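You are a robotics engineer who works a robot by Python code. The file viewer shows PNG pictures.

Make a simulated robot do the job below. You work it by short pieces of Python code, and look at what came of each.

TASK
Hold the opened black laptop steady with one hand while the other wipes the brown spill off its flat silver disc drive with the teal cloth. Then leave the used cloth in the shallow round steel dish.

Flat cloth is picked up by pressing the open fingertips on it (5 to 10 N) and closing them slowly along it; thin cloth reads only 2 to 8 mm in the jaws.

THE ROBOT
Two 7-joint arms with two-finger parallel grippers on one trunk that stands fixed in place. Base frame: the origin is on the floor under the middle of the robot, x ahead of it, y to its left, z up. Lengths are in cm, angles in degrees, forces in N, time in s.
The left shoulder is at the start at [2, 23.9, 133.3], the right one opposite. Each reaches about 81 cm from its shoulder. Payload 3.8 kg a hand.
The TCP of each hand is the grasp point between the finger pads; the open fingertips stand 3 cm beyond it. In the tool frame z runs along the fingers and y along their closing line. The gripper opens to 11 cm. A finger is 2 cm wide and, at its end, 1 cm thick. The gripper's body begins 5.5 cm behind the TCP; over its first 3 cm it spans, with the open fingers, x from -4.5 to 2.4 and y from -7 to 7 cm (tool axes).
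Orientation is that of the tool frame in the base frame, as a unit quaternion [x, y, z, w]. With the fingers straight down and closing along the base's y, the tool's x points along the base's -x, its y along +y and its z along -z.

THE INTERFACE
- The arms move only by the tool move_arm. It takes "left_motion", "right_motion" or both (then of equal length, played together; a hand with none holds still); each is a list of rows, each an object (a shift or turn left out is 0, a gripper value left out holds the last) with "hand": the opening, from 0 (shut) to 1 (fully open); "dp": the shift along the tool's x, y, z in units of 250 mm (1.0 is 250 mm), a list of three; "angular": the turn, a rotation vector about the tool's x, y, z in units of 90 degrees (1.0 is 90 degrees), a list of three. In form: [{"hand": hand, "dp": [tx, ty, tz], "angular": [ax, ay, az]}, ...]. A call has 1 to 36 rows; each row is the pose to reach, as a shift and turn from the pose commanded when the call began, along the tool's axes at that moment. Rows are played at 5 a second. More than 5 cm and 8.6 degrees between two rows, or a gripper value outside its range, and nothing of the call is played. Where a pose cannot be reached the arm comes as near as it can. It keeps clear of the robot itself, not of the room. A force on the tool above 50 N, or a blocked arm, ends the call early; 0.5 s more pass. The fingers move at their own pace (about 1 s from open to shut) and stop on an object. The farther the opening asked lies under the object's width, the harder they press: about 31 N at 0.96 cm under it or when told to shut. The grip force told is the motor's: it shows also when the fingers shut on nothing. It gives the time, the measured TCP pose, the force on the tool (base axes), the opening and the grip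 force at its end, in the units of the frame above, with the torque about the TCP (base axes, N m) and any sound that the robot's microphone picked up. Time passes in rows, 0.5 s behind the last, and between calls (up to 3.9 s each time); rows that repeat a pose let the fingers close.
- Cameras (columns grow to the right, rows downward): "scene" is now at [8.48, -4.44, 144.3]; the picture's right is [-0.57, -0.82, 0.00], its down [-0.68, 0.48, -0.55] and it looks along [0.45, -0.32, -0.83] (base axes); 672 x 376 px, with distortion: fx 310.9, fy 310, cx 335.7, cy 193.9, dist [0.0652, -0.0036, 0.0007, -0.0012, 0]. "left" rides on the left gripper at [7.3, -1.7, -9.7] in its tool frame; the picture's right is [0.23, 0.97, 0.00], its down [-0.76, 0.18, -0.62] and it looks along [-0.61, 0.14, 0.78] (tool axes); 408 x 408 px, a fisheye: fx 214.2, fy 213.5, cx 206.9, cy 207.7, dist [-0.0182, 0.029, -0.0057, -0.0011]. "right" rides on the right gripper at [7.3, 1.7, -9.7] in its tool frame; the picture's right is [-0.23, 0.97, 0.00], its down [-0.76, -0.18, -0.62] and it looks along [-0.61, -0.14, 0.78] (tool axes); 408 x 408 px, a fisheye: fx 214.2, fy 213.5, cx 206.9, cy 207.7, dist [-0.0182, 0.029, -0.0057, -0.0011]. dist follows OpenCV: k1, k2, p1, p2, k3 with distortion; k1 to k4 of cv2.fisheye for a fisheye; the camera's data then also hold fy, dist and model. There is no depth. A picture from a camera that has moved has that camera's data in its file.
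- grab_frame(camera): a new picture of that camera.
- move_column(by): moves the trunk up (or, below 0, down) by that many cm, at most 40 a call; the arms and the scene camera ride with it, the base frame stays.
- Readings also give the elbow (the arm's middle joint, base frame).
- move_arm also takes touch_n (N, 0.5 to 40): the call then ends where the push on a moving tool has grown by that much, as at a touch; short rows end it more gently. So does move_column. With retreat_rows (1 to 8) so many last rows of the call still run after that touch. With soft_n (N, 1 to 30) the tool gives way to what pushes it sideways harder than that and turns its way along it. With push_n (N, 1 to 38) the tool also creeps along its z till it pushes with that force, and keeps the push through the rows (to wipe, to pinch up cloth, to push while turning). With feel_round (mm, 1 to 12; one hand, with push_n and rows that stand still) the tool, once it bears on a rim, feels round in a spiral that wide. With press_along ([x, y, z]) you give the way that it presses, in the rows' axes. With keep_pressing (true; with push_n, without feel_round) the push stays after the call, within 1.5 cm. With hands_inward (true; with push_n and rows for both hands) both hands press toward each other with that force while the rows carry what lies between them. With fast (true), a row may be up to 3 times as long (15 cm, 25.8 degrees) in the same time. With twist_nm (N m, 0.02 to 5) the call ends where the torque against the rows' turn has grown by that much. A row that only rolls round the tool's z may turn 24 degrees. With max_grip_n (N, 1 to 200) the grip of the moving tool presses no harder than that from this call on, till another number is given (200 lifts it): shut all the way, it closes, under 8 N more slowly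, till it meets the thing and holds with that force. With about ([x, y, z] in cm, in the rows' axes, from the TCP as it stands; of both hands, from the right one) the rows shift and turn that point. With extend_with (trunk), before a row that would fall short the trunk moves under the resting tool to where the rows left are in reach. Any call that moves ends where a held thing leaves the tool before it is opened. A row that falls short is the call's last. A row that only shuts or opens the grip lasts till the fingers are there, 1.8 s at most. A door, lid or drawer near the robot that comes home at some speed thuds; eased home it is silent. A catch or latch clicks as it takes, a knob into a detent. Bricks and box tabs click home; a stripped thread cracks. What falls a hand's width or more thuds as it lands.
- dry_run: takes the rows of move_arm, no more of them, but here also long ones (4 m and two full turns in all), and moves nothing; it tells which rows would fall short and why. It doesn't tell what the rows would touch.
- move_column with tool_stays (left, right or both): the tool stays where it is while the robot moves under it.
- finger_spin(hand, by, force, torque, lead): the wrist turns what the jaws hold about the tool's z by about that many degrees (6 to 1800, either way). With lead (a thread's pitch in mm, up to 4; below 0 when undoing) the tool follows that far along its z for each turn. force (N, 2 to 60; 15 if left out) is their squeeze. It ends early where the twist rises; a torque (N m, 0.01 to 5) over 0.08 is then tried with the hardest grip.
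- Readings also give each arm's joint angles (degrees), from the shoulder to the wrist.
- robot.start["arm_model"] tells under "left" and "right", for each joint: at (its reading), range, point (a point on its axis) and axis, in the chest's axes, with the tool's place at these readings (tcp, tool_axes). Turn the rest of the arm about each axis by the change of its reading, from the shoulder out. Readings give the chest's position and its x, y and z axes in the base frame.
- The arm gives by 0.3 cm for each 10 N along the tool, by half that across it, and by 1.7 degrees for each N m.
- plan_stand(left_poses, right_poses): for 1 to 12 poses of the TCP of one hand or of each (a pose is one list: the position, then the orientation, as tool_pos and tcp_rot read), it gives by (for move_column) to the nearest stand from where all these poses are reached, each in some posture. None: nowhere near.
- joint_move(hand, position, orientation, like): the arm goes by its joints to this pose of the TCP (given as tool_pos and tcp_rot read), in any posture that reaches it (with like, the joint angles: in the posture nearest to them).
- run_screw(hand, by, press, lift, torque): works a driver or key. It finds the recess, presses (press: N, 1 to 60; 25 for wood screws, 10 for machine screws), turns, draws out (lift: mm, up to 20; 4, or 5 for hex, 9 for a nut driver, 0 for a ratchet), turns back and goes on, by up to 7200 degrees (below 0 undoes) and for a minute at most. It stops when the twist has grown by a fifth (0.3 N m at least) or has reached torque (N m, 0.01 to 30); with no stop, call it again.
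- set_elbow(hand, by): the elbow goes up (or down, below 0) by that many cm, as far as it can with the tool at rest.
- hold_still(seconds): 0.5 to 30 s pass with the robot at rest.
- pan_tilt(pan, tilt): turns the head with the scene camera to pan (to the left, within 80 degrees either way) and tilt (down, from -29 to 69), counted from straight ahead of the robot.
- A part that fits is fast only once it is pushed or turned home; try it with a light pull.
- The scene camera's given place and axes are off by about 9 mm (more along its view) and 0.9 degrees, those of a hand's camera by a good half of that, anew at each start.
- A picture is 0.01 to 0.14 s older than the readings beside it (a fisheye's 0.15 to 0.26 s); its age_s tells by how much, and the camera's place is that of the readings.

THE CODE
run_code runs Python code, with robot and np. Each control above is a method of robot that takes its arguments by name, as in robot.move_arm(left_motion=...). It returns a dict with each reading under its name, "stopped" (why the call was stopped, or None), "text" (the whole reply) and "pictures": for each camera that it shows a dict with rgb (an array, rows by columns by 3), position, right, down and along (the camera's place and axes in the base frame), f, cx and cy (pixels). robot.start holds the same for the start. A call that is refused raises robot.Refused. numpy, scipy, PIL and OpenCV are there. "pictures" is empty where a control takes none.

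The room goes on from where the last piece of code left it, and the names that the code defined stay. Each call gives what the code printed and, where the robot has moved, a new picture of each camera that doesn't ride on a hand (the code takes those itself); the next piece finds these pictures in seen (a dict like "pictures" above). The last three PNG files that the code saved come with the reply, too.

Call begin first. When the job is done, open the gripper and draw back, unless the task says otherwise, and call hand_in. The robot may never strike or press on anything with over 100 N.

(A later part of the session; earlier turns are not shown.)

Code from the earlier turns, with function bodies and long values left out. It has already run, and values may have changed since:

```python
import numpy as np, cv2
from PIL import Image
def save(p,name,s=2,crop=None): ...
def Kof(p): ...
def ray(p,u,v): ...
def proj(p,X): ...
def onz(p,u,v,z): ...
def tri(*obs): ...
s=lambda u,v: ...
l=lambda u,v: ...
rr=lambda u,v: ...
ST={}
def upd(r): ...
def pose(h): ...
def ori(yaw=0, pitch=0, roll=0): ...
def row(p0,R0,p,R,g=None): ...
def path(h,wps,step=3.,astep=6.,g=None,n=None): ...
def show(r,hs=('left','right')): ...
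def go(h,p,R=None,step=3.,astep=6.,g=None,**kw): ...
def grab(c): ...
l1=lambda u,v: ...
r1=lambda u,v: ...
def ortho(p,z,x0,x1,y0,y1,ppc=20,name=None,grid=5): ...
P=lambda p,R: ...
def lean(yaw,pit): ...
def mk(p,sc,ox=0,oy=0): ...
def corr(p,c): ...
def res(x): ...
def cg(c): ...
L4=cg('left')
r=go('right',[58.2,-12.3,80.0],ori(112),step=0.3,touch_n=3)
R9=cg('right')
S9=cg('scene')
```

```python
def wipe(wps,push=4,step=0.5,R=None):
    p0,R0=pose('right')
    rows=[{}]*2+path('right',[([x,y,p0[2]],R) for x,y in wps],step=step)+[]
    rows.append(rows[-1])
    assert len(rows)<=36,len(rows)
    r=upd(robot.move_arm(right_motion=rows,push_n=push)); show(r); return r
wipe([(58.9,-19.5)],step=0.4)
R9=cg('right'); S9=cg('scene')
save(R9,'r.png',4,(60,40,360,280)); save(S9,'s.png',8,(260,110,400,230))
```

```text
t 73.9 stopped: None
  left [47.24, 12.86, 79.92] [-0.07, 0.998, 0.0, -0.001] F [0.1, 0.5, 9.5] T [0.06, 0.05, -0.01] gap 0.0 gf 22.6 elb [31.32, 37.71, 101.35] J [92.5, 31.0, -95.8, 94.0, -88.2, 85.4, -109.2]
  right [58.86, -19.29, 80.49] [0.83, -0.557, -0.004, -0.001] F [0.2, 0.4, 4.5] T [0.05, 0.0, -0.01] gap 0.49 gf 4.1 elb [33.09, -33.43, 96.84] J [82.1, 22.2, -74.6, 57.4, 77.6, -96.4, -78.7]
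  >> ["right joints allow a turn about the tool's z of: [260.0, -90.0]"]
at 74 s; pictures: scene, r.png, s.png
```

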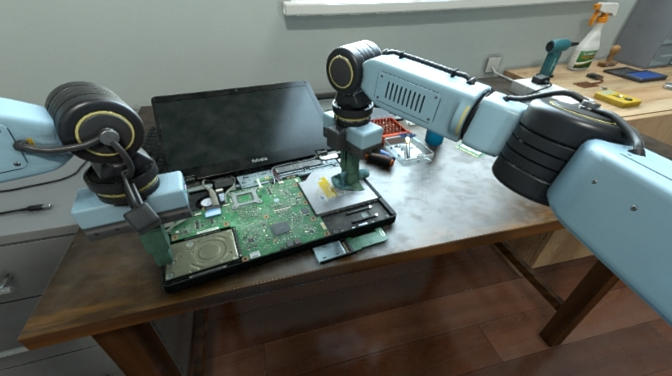

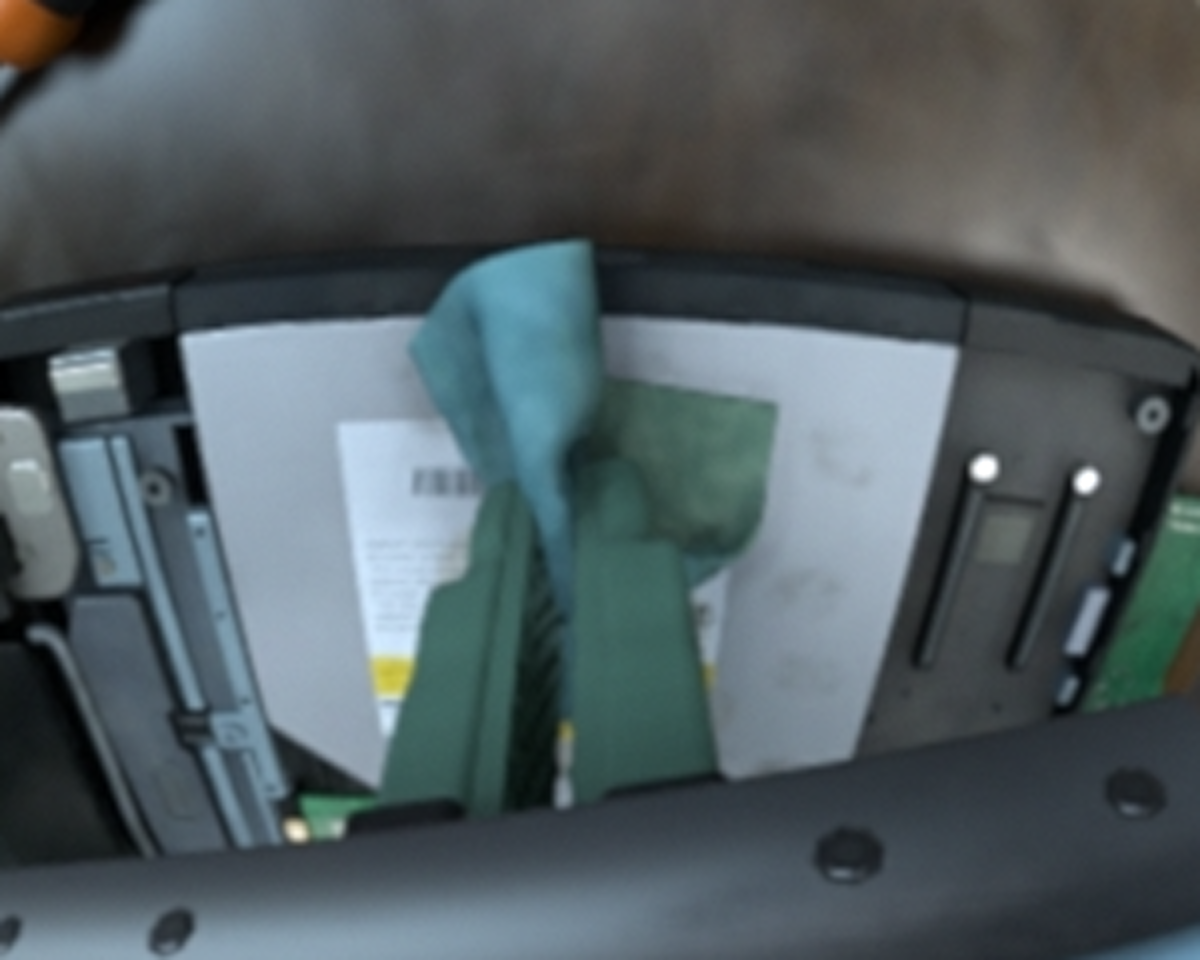

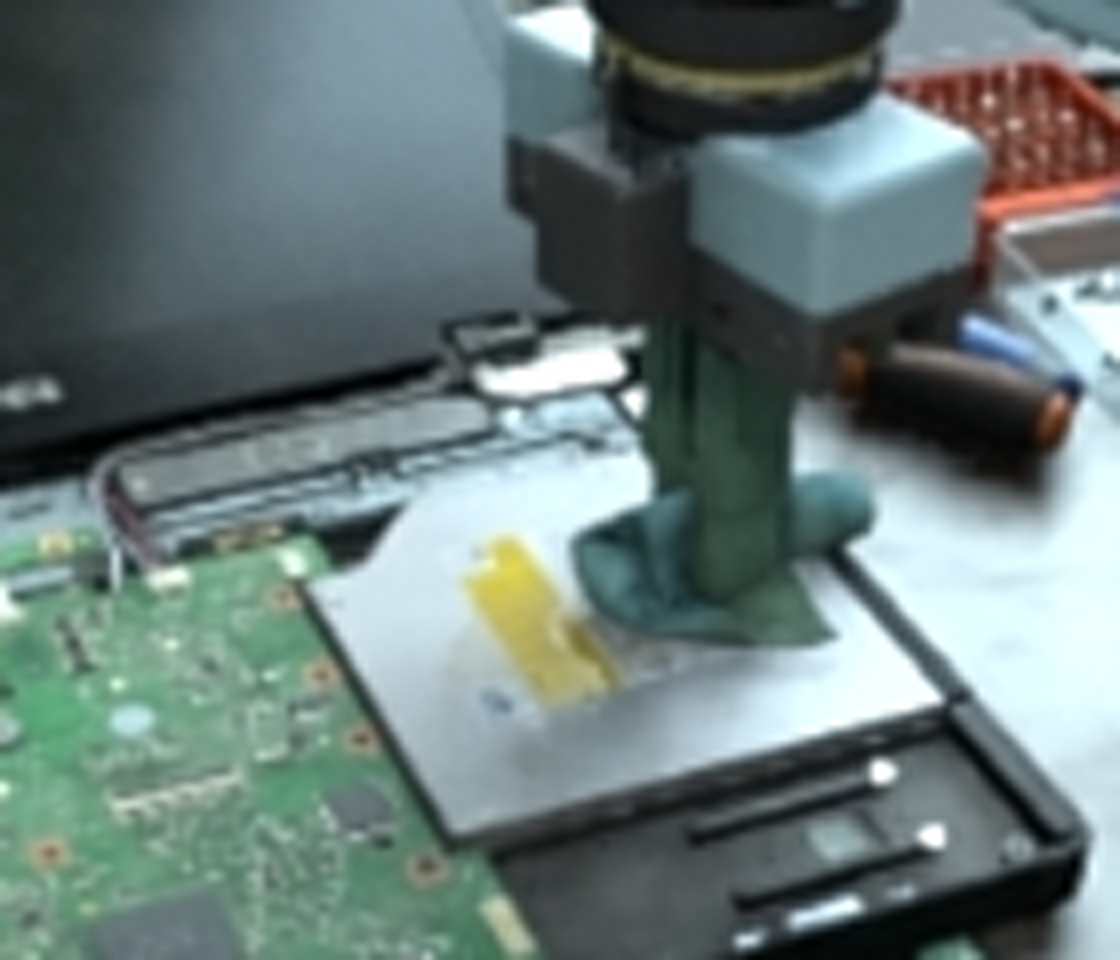

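```python
def inspect(x=58,y=-9.5,z=86):
    p0,_=pose('right')
    go('right',[p0[0],p0[1],z],ori(112),step=1.2)
    r=go('right',[x,y,z],ori(112),step=2); show(r,('left',))
    Rr=cg('right'); Ss=cg('scene')
    save(Rr,'r.png',5,(90,10,330,200)); save(Ss,'s.png',10,(280,140,400,230))
    ortho(Rr,77.0,49,68,-26,-7,50,'l.png',grid=2)
    return Rr,Ss
R10,S10=inspect()
```

```text
t 75.4 stopped: None
  right [58.97, -19.29, 85.79] [0.83, -0.558, 0.002, -0.002] F [0.1, -0.5, 0.5] T [-0.02, -0.05, -0.01] gap 0.48 gf 3.4 elb [32.99, -33.13, 99.6] J [86.6, 21.9, -72.7, 57.4, 78.5, -101.5, -78.4]
  >> ["right joints allow a turn about the tool's z of: [250.0, -90.0]"]
t 77.2 stopped: None
  right [57.93, -9.54, 86.09] [0.828, -0.561, 0.002, 0.001] F [0.3, -0.5, 0.5] T [0.03, -0.03, -0.02] gap 0.48 gf 3.5 elb [34.25, -26.73, 99.48] J [87.0, 10.1, -72.3, 53.8, 76.9, -102.2, -69.9]
  >> ["right joints allow a turn about the tool's z of: [250.0, -100.0]"]
t 77.2 stopped: None
  left [47.24, 12.86, 79.92] [-0.07, 0.998, 0.001, -0.001] F [-0.5, 1.9, 10.0] T [0.1, 0.05, 0.0] gap 0.0 gf 23.3 elb [31.32, 37.71, 101.35] J [92.5, 31.0, -95.8, 94.0, -88.2, 85.5, -109.2]
  >> ["right joints allow a turn about the tool's z of: [250.0, -100.0]"]
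at 78 s; pictures: scene, r.png, s.png, l.png
```

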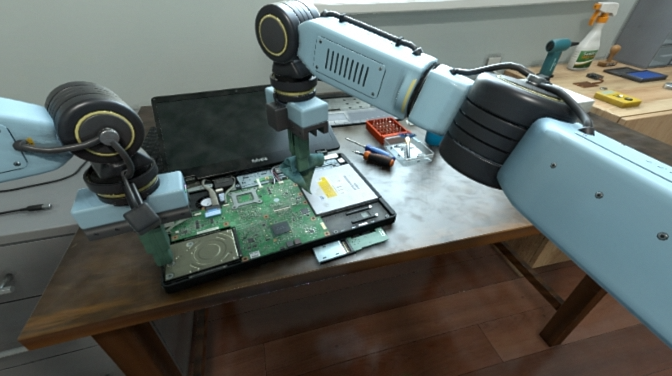

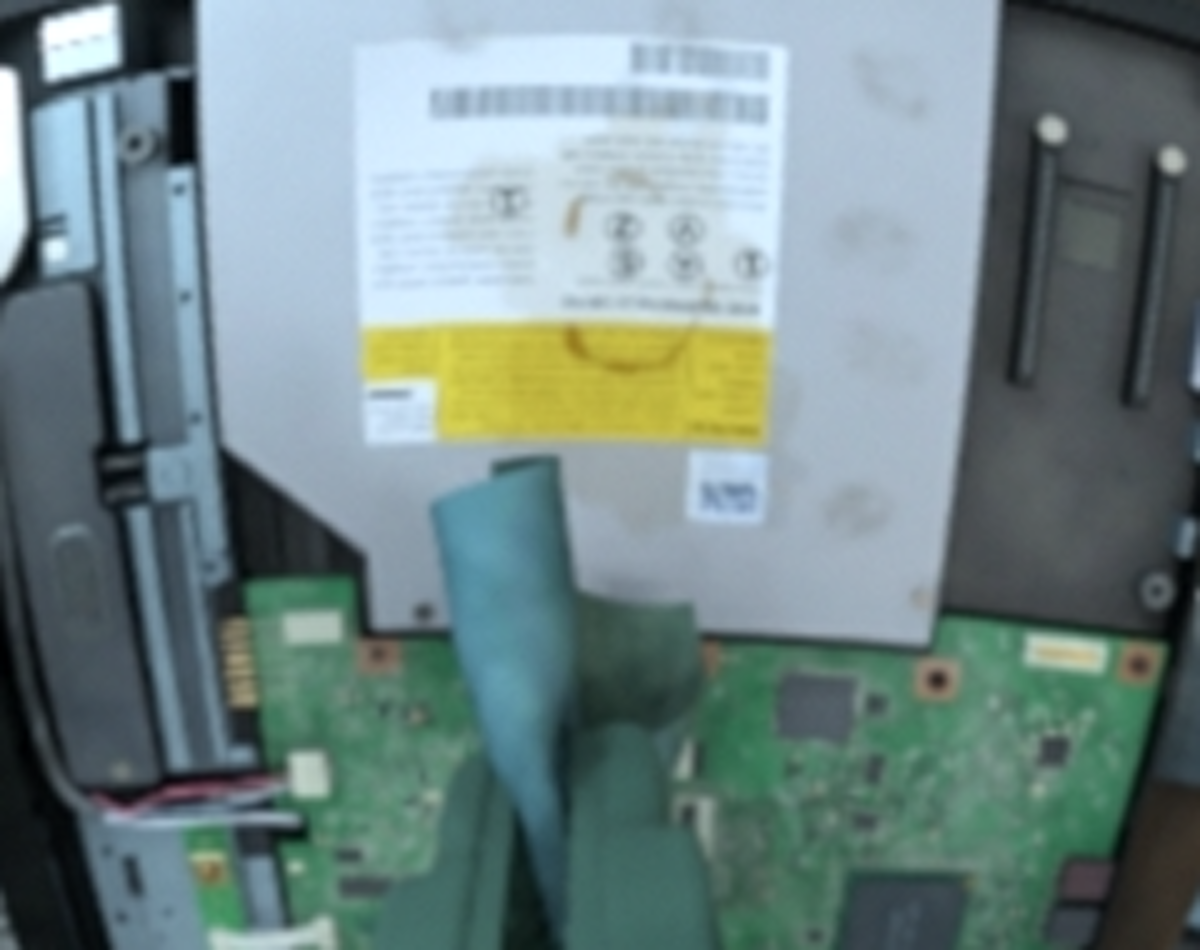

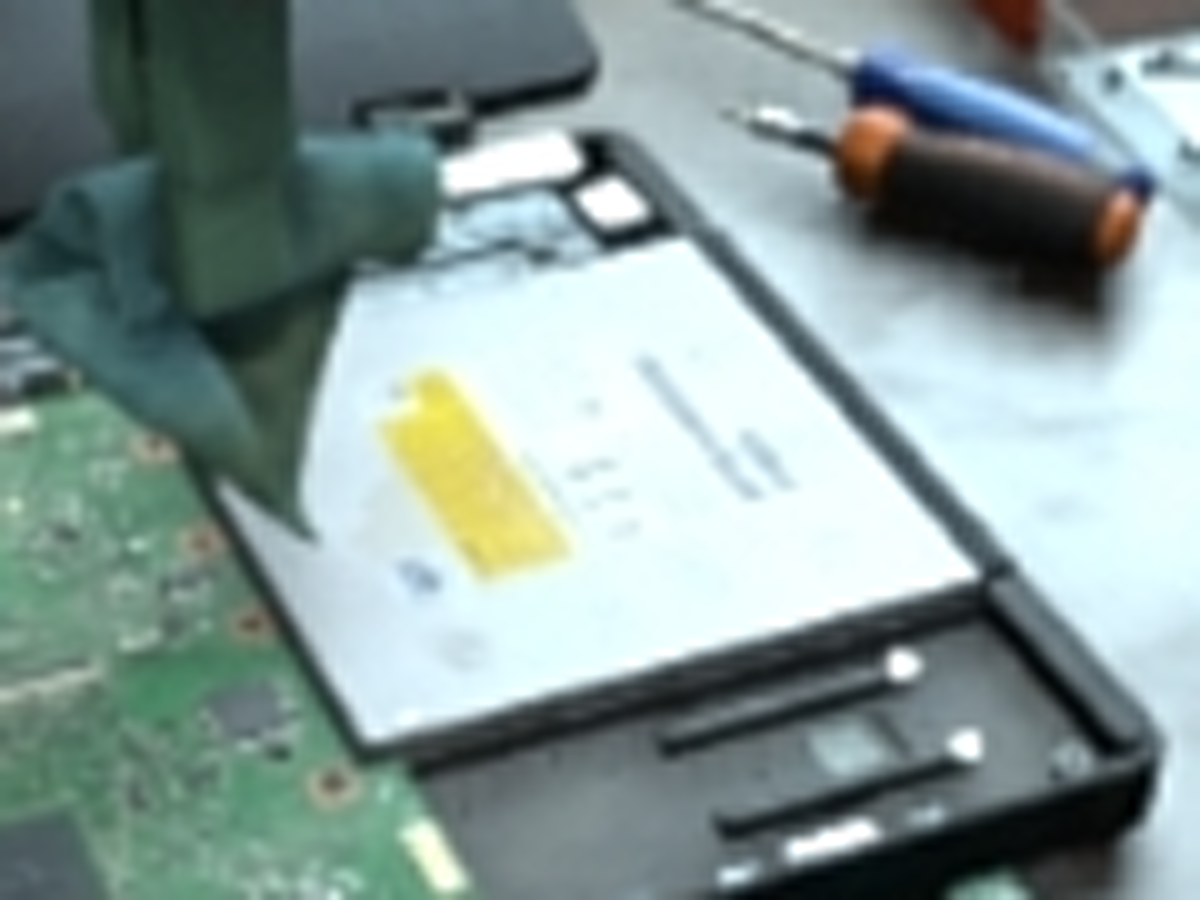

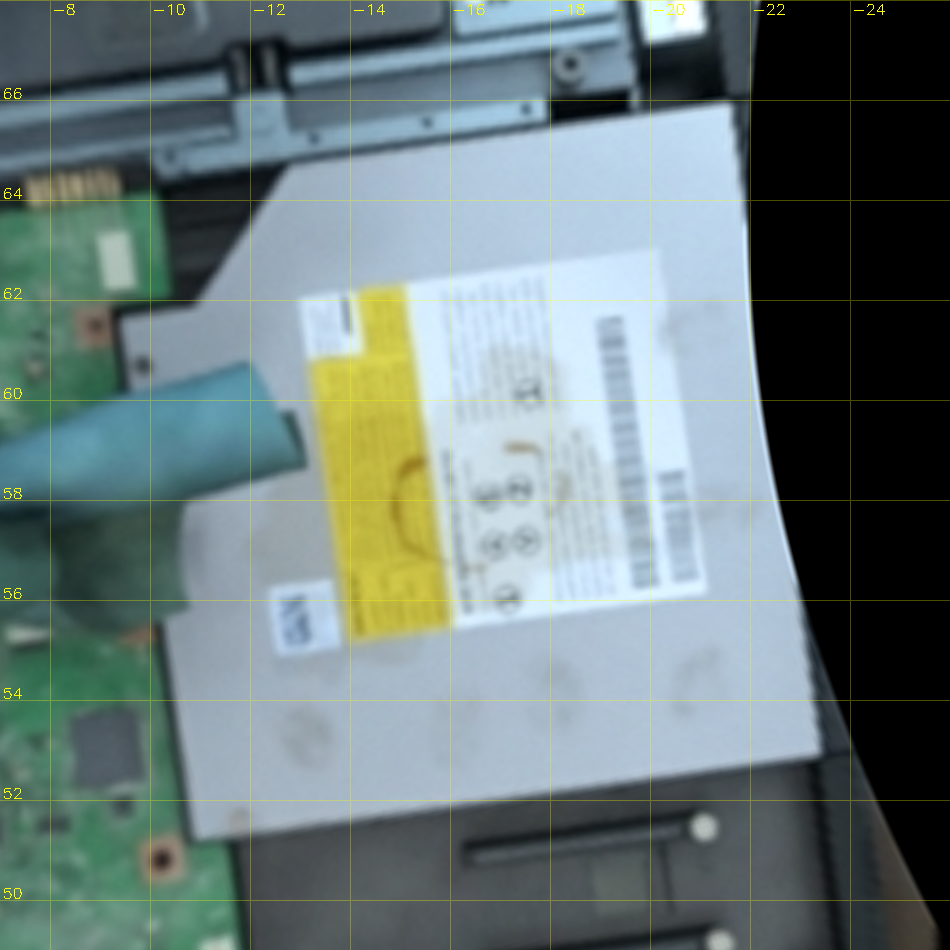

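```python
go('right',[57.5,-14.5,85.5],ori(112),step=1.5)
go('right',[58.3,-14.5,82],ori(112),step=0.6)
r=go('right',[58.3,-14.5,80.0],ori(112),step=0.25,touch_n=3)
wipe([(57.0,-11.8),(57.5,-20.2),(58.7,-20.2),(58.2,-11.8)],push=6,step=0.8)
wipe([(59.5,-11.8),(60.2,-20.0),(61.3,-19.8),(60.5,-12.5)],push=6,step=0.8)
R9=cg('right'); S9=cg('scene')
save(R9,'r.png',4,(60,40,360,280)); save(S9,'s.png',8,(260,110,400,230))
```

```text
t 78.7 stopped: None
  right [57.51, -14.56, 85.27] [0.827, -0.561, -0.002, 0.001] F [-1.0, -1.0, -0.6] T [0.01, -0.02, -0.04] gap 0.48 gf 3.5 elb [33.51, -31.22, 98.86] J [87.1, 18.3, -74.3, 60.1, 80.1, -101.7, -71.2]
  >> ["right joints allow a turn about the tool's z of: [250.0, -100.0]"]
t 80.5 stopped: None
  right [58.41, -14.52, 82.0] [0.83, -0.557, 0.0, 0.002] F [-0.4, 0.2, 0.8] T [-0.02, -0.02, 0.01] gap 0.48 gf 3.6 elb [33.66, -30.54, 97.51] J [84.6, 16.8, -75.1, 56.7, 78.3, -98.5, -73.8]
  >> ["right joints allow a turn about the tool's z of: [250.0, -90.0]"]
t 83.2 stopped: stopped in row 9 (right hand): the force on the tool changed by as much as was asked; the commanded pose now lies on the row's line, as far along as the tool got
  right [58.14, -14.5, 80.49] [0.83, -0.558, -0.002, -0.002] F [0.4, 0.5, 1.4] T [0.0, -0.01, 0.02] gap 0.53 gf 4.0 elb [33.34, -30.86, 96.43] J [82.7, 17.7, -75.0, 58.2, 77.5, -97.0, -73.3]
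  >> ["right joints allow a turn about the tool's z of: [250.0, -100.0]", "stopped in row 9 (right hand): the force on the tool changed by as much as was asked; the commanded pose now lies on the row's line, as far along as the tool got"]
t 89.7 stopped: None
  left [47.24, 12.85, 79.92] [-0.07, 0.998, 0.001, -0.001] F [-1.2, 0.5, 9.7] T [0.12, 0.01, -0.02] gap 0.0 gf 22.8 elb [31.29, 38.23, 100.9] J [92.9, 31.0, -95.5, 94.0, -87.8, 85.9, -109.3]
  right [58.27, -11.96, 80.45] [0.83, -0.558, 0.0, -0.002] F [-0.3, -1.5, 5.8] T [-0.02, 0.04, 0.03] gap 0.54 gf 4.0 elb [33.95, -28.98, 95.97] J [81.9, 13.7, -73.0, 55.8, 75.0, -97.7, -72.2]
  >> ["right joints allow a turn about the tool's z of: [250.0, -100.0]"]
t 95.6 stopped: None
  left [47.24, 12.85, 79.92] [-0.07, 0.998, 0.001, -0.001] F [1.1, 1.8, 8.8] T [0.12, 0.02, 0.0] gap 0.0 gf 22.7 elb [31.29, 38.23, 100.9] J [92.9, 31.0, -95.5, 94.0, -87.8, 85.9, -109.3]
  right [60.49, -12.41, 80.4] [0.83, -0.558, -0.001, -0.003] F [-0.3, -2.2, 7.2] T [-0.02, 0.04, -0.01] gap 0.54 gf 4.4 elb [34.05, -26.36, 96.64] J [82.8, 9.2, -71.2, 44.4, 72.4, -96.7, -79.2]
  >> ["right joints allow a turn about the tool's z of: [260.0, -90.0]"]
at 96 s; pictures: scene, r.png, s.png
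```

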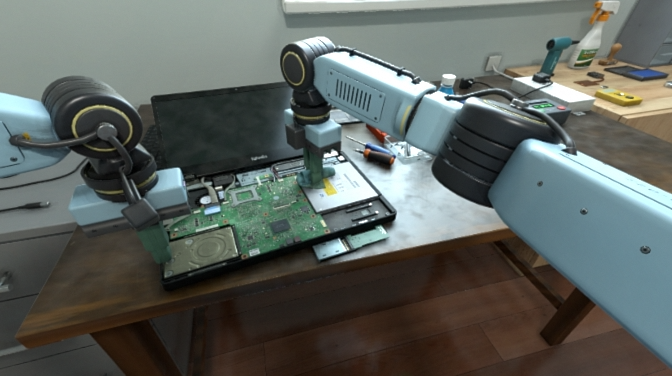

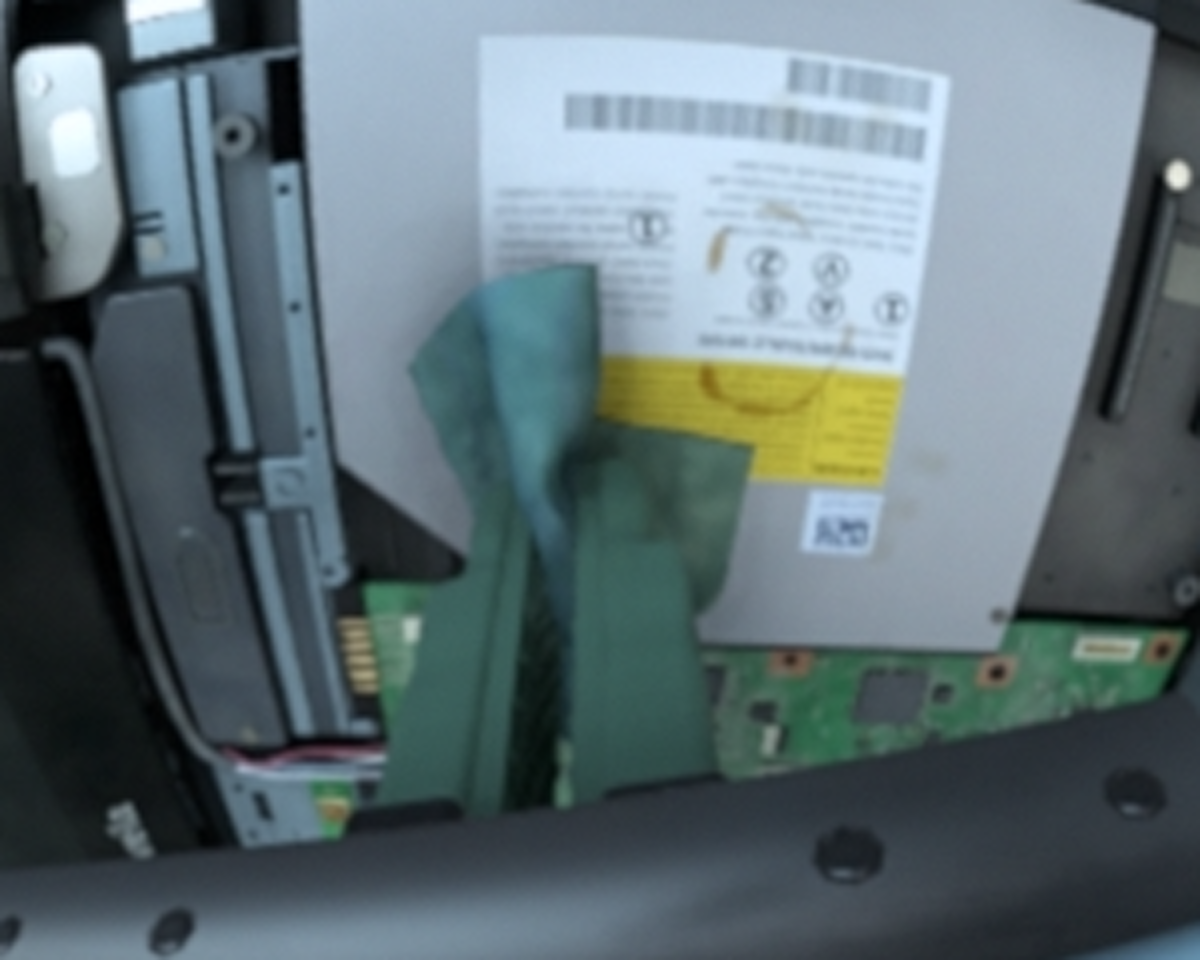

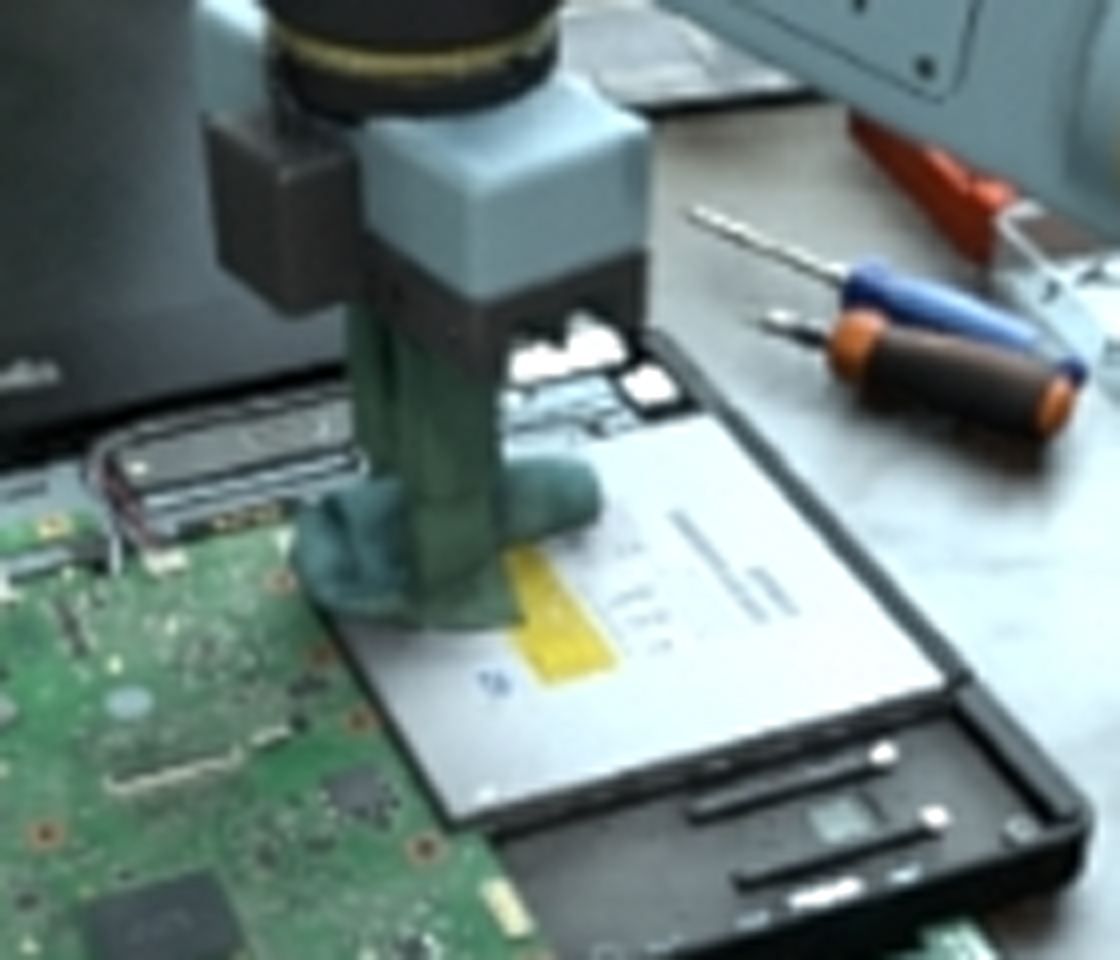

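```python
print(ST['chest position'],ST['chest axes'])
def circ(cx,cy,rx,ry,n,k): return [(cx+rx*np.cos(a),cy+ry*np.sin(a)) for a in np.linspace(0,2*np.pi*n,k)]
wipe([(58.5,-14.5)]+circ(57.9,-16.5,1.1,1.7,3,26),push=8,step=1.4)
wipe(circ(57.9,-16.5,0.8,2.2,3.5,30),push=8,step=1.8)
wipe([(57.6,-20.3),(56,-20.3),(55.2,-12.2),(54.2,-12.5),(54.6,-16),(57,-12)],push=6,step=1.0)
R9=cg('right'); S9=cg('scene')
save(R9,'r.png',4,(60,40,360,280)); save(S9,'s.png',8,(260,110,400,230))
```

```text
[-0.17, -0.02, 99.62] [[1.0, 0.0, 0.0011], [0.0, 1.0, 0.0002], [-0.0011, -0.0002, 1.0]]
t 102.5 stopped: None
  left [47.24, 12.85, 79.92] [-0.07, 0.998, 0.0, -0.001] F [-0.9, 1.1, 10.1] T [0.1, 0.03, -0.01] gap 0.0 gf 22.3 elb [31.29, 38.23, 100.9] J [92.9, 31.0, -95.4, 94.0, -87.8, 85.9, -109.3]
  right [58.99, -16.61, 80.43] [0.83, -0.558, -0.002, -0.002] F [-1.2, -2.5, 7.5] T [-0.02, 0.02, 0.07] gap 0.54 gf 4.2 elb [33.09, -31.07, 95.05] J [79.7, 17.8, -67.7, 56.0, 71.1, -99.8, -77.5]
  >> ["right joints allow a turn about the tool's z of: [260.0, -90.0]"]
t 109.4 stopped: None
  left [47.24, 12.85, 79.92] [-0.07, 0.998, 0.0, -0.001] F [-0.5, 0.2, 9.3] T [0.07, 0.01, -0.05] gap 0.0 gf 22.7 elb [31.29, 38.23, 100.9] J [92.9, 31.0, -95.4, 94.0, -87.8, 85.9, -109.2]
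  right [57.23, -16.14, 80.26] [0.83, -0.557, 0.0, -0.006] F [1.1, 1.8, 9.2] T [0.11, -0.01, -0.02] gap 0.54 gf 4.5 elb [32.58, -32.75, 93.71] J [76.6, 20.4, -64.2, 64.5, 69.5, -102.2, -73.3]
  >> ["right joints allow a turn about the tool's z of: [250.0, -100.0]"]
t 115.6 stopped: None
  left [47.24, 12.84, 79.92] [-0.07, 0.998, 0.0, -0.001] F [-0.1, 0.9, 9.3] T [0.11, 0.02, -0.01] gap 0.0 gf 22.4 elb [31.29, 38.23, 100.9] J [92.9, 31.0, -95.4, 94.0, -87.8, 86.0, -109.3]
  right [56.89, -12.27, 80.41] [0.83, -0.558, -0.002, -0.002] F [-1.1, -1.2, 5.4] T [0.01, 0.03, -0.01] gap 0.54 gf 4.5 elb [33.48, -29.85, 93.56] J [76.6, 15.0, -63.7, 62.2, 67.7, -103.2, -70.6]
  >> ["right joints allow a turn about the tool's z of: [250.0, -100.0]"]
at 116 s; pictures: scene, r.png, s.png
```

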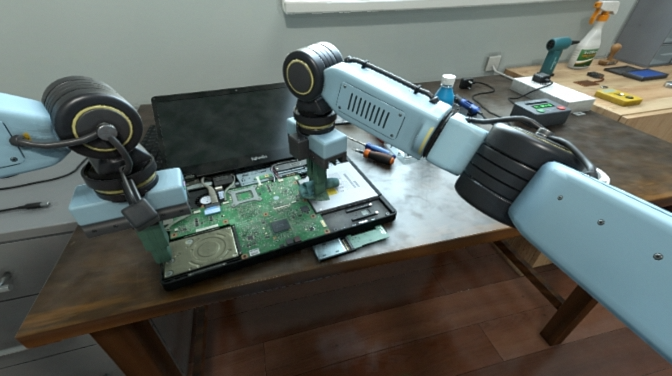

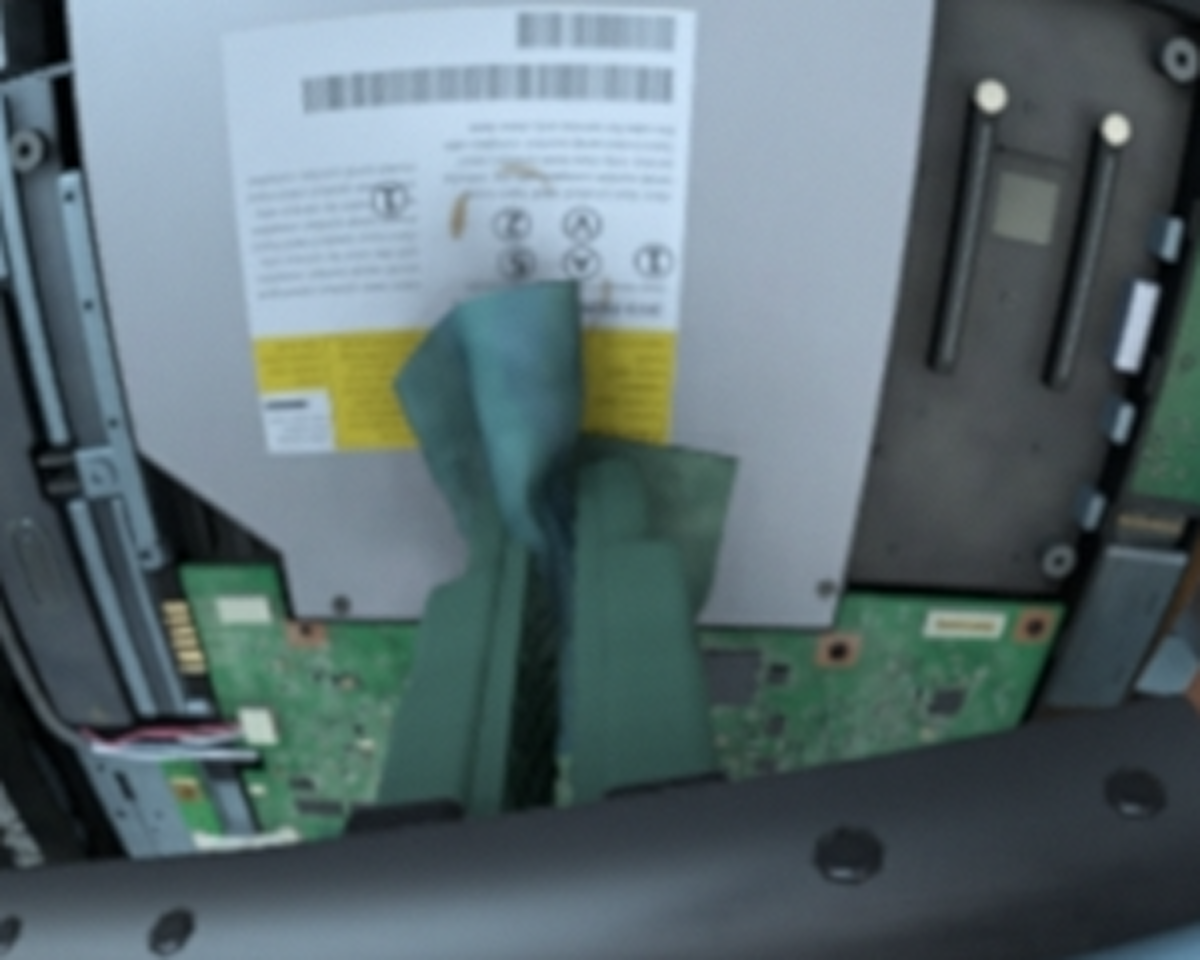

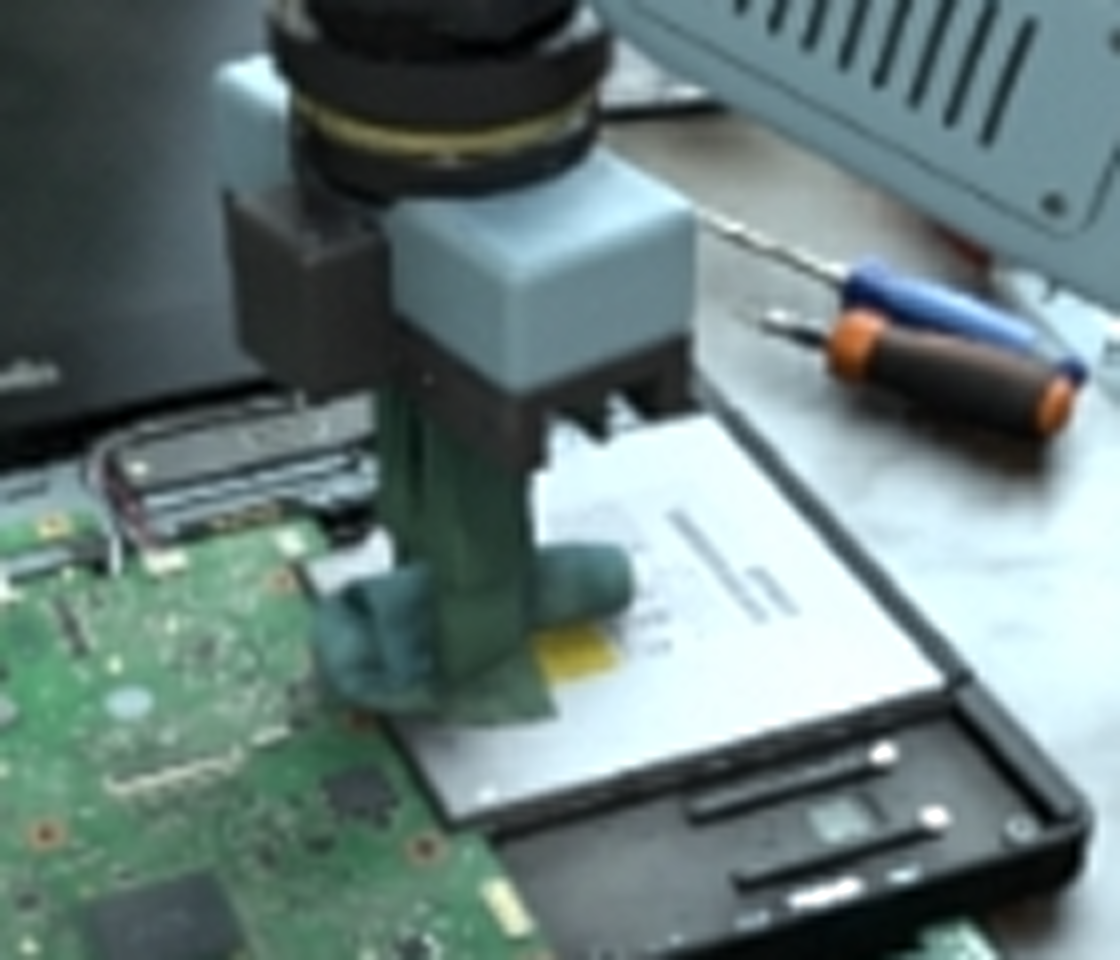

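```python
R11,S11=inspect(58,-9.0,86)
def flat(p): 
    xs=np.arange(64,53,-1/50); ys=np.arange(-11,-22,-1/50); X,Y=np.meshgrid(xs,ys,indexing='ij')
    uv=proj(p,np.stack([X.ravel(),Y.ravel(),np.full(X.size,77.)],1)).reshape(*X.shape,2).astype(np.float32)
    return cv2.remap(np.ascontiguousarray(p['rgb']),uv[...,0],uv[...,1],cv2.INTER_CUBIC)
def arcs(p):
    f=flat(p).astype(float); at=lambda x,y,w:f[int((64-x)*50)-w:int((64-x)*50)+w,int((-11-y)*50)-w:int((-11-y)*50)+w]
    a=cv2.GaussianBlur(at(59.05,-17.4,25),(0,0),2); br=a[...,2]/a[...,0]; 
    b=cv2.GaussianBlur(at(58.6,-15.1,20),(0,0),2); gr=b[...,1]/b[...,0]
    return round(br.min()/np.percentile(br,85),3), round(gr.min()/np.percentile(gr,85),3)
print(arcs(R10),arcs(R11))
Image.fromarray(np.hstack([flat(R10),flat(R11)])).save('l.png')
```

```text
t 116.9 stopped: None
  right [56.98, -12.28, 85.84] [0.83, -0.558, 0.001, 0.001] F [-0.7, 0.3, -0.5] T [0.03, 0.04, 0.02] gap 0.51 gf 3.6 elb [33.91, -29.6, 97.32] J [83.5, 14.8, -65.8, 61.0, 72.9, -106.4, -69.8]
  >> ["right joints allow a turn about the tool's z of: [240.0, -100.0]"]
t 118.0 stopped: None
  right [57.85, -8.93, 85.91] [0.827, -0.562, 0.003, 0.002] F [-0.5, 0.3, -0.7] T [-0.03, -0.03, 0.04] gap 0.51 gf 3.9 elb [34.05, -25.58, 98.1] J [85.1, 8.3, -66.3, 53.2, 71.6, -105.2, -70.2]
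  >> ["right joints allow a turn about the tool's z of: [240.0, -100.0]"]
t 118.0 stopped: None
  left [47.25, 12.84, 79.92] [-0.07, 0.998, 0.001, -0.001] F [-1.5, 1.9, 9.8] T [0.13, 0.02, -0.01] gap 0.0 gf 23.4 elb [31.41, 38.17, 100.84] J [93.0, 31.0, -95.4, 94.0, -87.7, 86.1, -109.2]
  >> ["right joints allow a turn about the tool's z of: [240.0, -100.0]"]
(np.float64(0.834), np.float64(0.888)) (np.float64(0.848), np.float64(0.895))
at 118 s; pictures: scene, r.png, s.png, l.png
```

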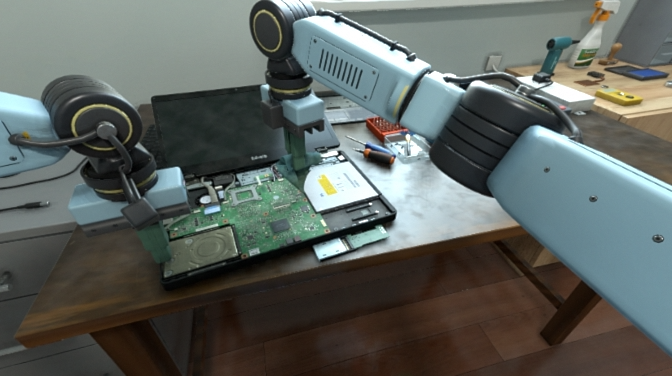

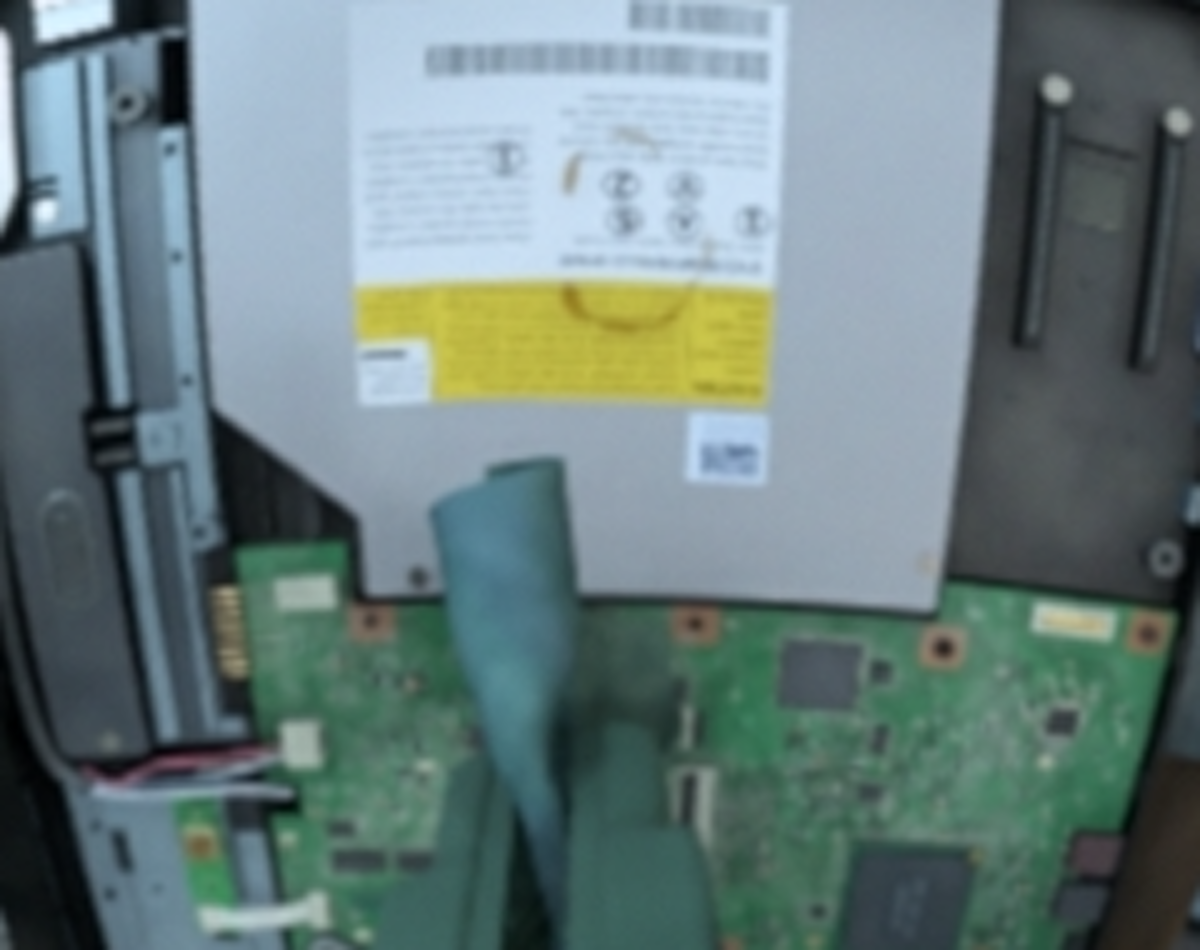

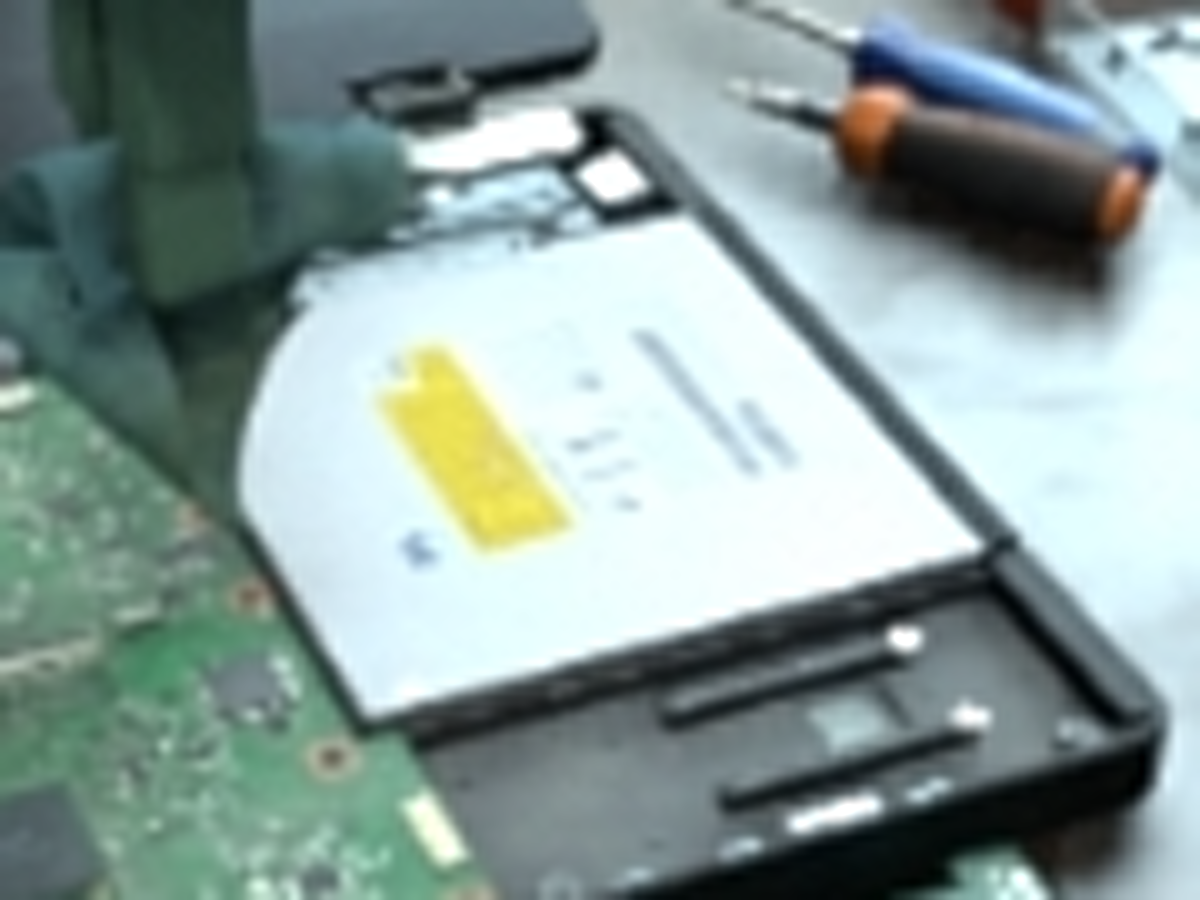

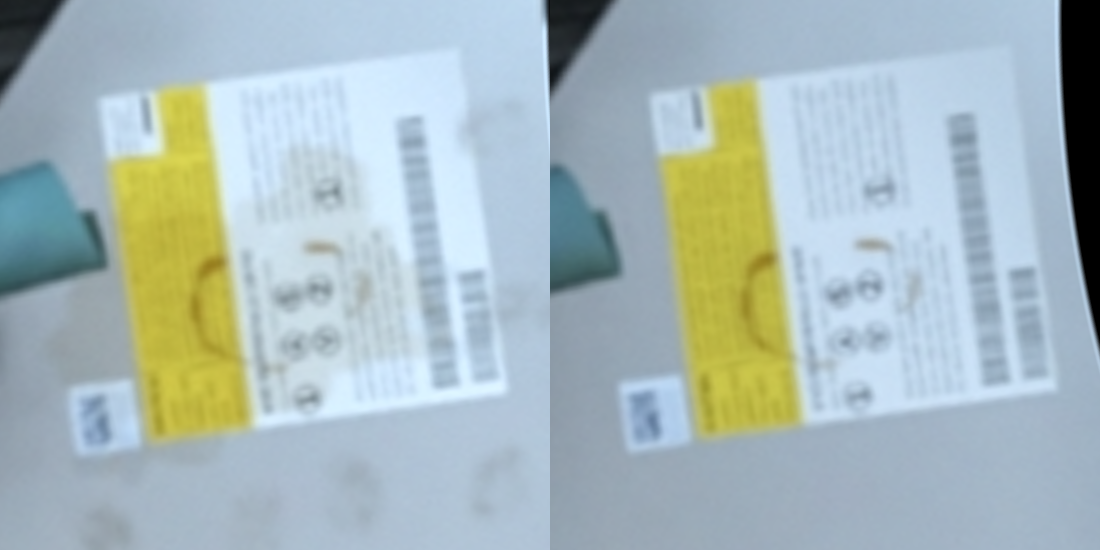

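```python
r=upd(robot.move_arm(left_motion=[{}]*4,push_n=14,keep_pressing=True)); show(r,('left',))
go('right',[57.0,-15.5,86],ori(112),step=1.5)
go('right',[58.8,-16,82],ori(112),step=0.6)
r=go('right',[58.8,-16,80.0],ori(112),step=0.25,touch_n=3)
for i in range(2):
    wipe([(59.3,-13.7),(59.5,-19.2)]*3,push=12,step=1.4)
    wipe([(58.0,-13.7),(58.2,-19.2)]*3,push=12,step=1.4)
wipe([(59.5,-12.3)],push=6,step=1)
R9=cg('right'); S9=cg('scene')
save(R9,'r.png',4,(60,40,360,280)); save(S9,'s.png',8,(260,110,400,230))
```

```text
t 119.4 stopped: None
  left [47.25, 12.84, 79.92] [-0.07, 0.998, 0.001, -0.001] F [-1.3, 1.5, 14.2] T [0.13, 0.08, -0.02] gap 0.0 gf 23.1 elb [31.41, 38.17, 100.84] J [92.9, 31.0, -95.4, 94.0, -87.7, 86.1, -109.2]
  >> ["left joints allow a turn about the tool's z of: [60.0, -280.0]"]
t 120.8 stopped: None
  right [57.07, -15.35, 86.03] [0.83, -0.558, -0.002, 0.001] F [0.1, -0.6, -1.6] T [0.0, 0.01, 0.01] gap 0.51 gf 3.3 elb [33.38, -31.59, 97.2] J [82.9, 18.3, -64.3, 62.1, 72.6, -107.3, -72.5]
  >> ["right joints allow a turn about the tool's z of: [240.0, -100.0]"]
t 123.0 stopped: None
  right [58.8, -15.93, 81.84] [0.83, -0.558, 0.002, 0.0] F [-0.6, -0.6, 0.4] T [-0.03, -0.01, -0.02] gap 0.51 gf 3.7 elb [33.34, -31.04, 95.46] J [80.3, 17.1, -65.6, 57.0, 69.9, -102.4, -76.6]
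  >> ["right joints allow a turn about the tool's z of: [250.0, -90.0]"]
t 125.2 stopped: stopped in row 8 (right hand): the force on the tool changed by as much as was asked; the commanded pose now lies on the row's line, as far along as the tool got
  right [58.77, -16.18, 80.4] [0.827, -0.562, 0.002, 0.0] F [0.2, 0.4, 1.5] T [0.01, -0.05, -0.03] gap 0.53 gf 3.9 elb [33.22, -31.24, 94.72] J [78.9, 17.3, -65.7, 57.0, 69.2, -101.2, -76.3]
  >> ["right joints allow a turn about the tool's z of: [260.0, -90.0]", "stopped in row 8 (right hand): the force on the tool changed by as much as was asked; the commanded pose now lies on the row's line, as far along as the tool got"]
t 130.4 stopped: None
  left [47.24, 12.84, 79.92] [-0.07, 0.998, 0.0, 0.0] F [-0.9, 0.4, 14.3] T [0.11, 0.05, -0.01] gap 0.0 gf 22.8 elb [31.24, 37.74, 100.73] J [92.9, 31.0, -95.3, 93.9, -87.8, 86.0, -109.3]
  right [59.57, -18.99, 80.11] [0.828, -0.56, 0.0, -0.006] F [-0.8, 3.7, 11.7] T [0.14, -0.02, 0.02] gap 0.54 gf 4.7 elb [32.74, -31.59, 94.6] J [78.0, 18.9, -62.9, 54.6, 67.3, -101.1, -81.1]
  >> ["right joints allow a turn about the tool's z of: [260.0, -90.0]"]
t 136.2 stopped: None
  left [47.24, 12.84, 79.92] [-0.07, 0.998, 0.0, 0.0] F [-1.1, 1.3, 14.3] T [0.07, 0.05, 0.02] gap 0.0 gf 23.2 elb [31.24, 37.74, 100.73] J [92.9, 30.9, -95.3, 93.9, -87.8, 86.0, -109.3]
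  right [58.15, -19.23, 80.47] [0.828, -0.56, 0.0, -0.006] F [-0.3, 4.2, 12.4] T [0.16, -0.01, 0.03] gap 0.54 gf 4.1 elb [32.39, -33.21, 92.97] J [75.5, 21.2, -60.1, 61.2, 66.1, -103.3, -78.4]
  >> ["right joints allow a turn about the tool's z of: [260.0, -90.0]"]
t 142.0 stopped: None
  left [47.24, 12.83, 79.92] [-0.07, 0.998, 0.0, 0.0] F [0.6, 0.6, 14.0] T [0.12, 0.04, 0.0] gap 0.0 gf 23.2 elb [31.24, 37.74, 100.73] J [92.9, 30.9, -95.3, 93.9, -87.9, 86.0, -109.3]
  right [59.55, -19.15, 80.35] [0.828, -0.56, 0.0, -0.006] F [-0.7, 3.6, 13.6] T [0.16, 0.02, -0.02] gap 0.54 gf 4.6 elb [32.96, -31.58, 93.94] J [76.2, 18.3, -58.4, 55.0, 63.4, -103.0, -82.0]
  >> ["right joints allow a turn about the tool's z of: [260.0, -90.0]"]
t 147.9 stopped: None
  left [47.24, 12.83, 79.92] [-0.071, 0.997, -0.001, 0.002] F [0.4, 0.0, 14.5] T [0.07, 0.04, -0.02] gap 0.0 gf 23.6 elb [31.24, 37.74, 100.73] J [92.8, 30.9, -95.3, 93.9, -87.9, 86.0, -109.3]
  right [58.16, -19.23, 80.24] [0.828, -0.561, 0.0, -0.007] F [-1.3, 3.2, 13.0] T [0.13, 0.04, 0.0] gap 0.54 gf 4.0 elb [32.24, -32.46, 92.29] J [73.7, 20.2, -56.0, 61.1, 62.5, -105.2, -79.4]
  >> ["right joints allow a turn about the tool's z of: [260.0, -90.0]"]
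t 150.3 stopped: None
  left [47.25, 12.83, 79.92] [-0.07, 0.998, 0.0, 0.0] F [-1.2, 2.8, 12.6] T [0.13, 0.07, 0.0] gap 0.0 gf 23.5 elb [31.24, 37.74, 100.73] J [92.9, 31.0, -95.3, 93.9, -87.8, 86.1, -109.2]
  right [59.48, -12.59, 80.35] [0.828, -0.561, 0.001, 0.0] F [0.1, -1.6, 5.9] T [-0.05, 0.01, 0.01] gap 0.53 gf 4.4 elb [33.72, -26.61, 93.62] J [76.9, 9.3, -57.7, 50.1, 60.1, -103.5, -78.2]
  >> ["right joints allow a turn about the tool's z of: [280.0, -90.0]"]
at 150 s; pictures: scene, r.png, s.png
```

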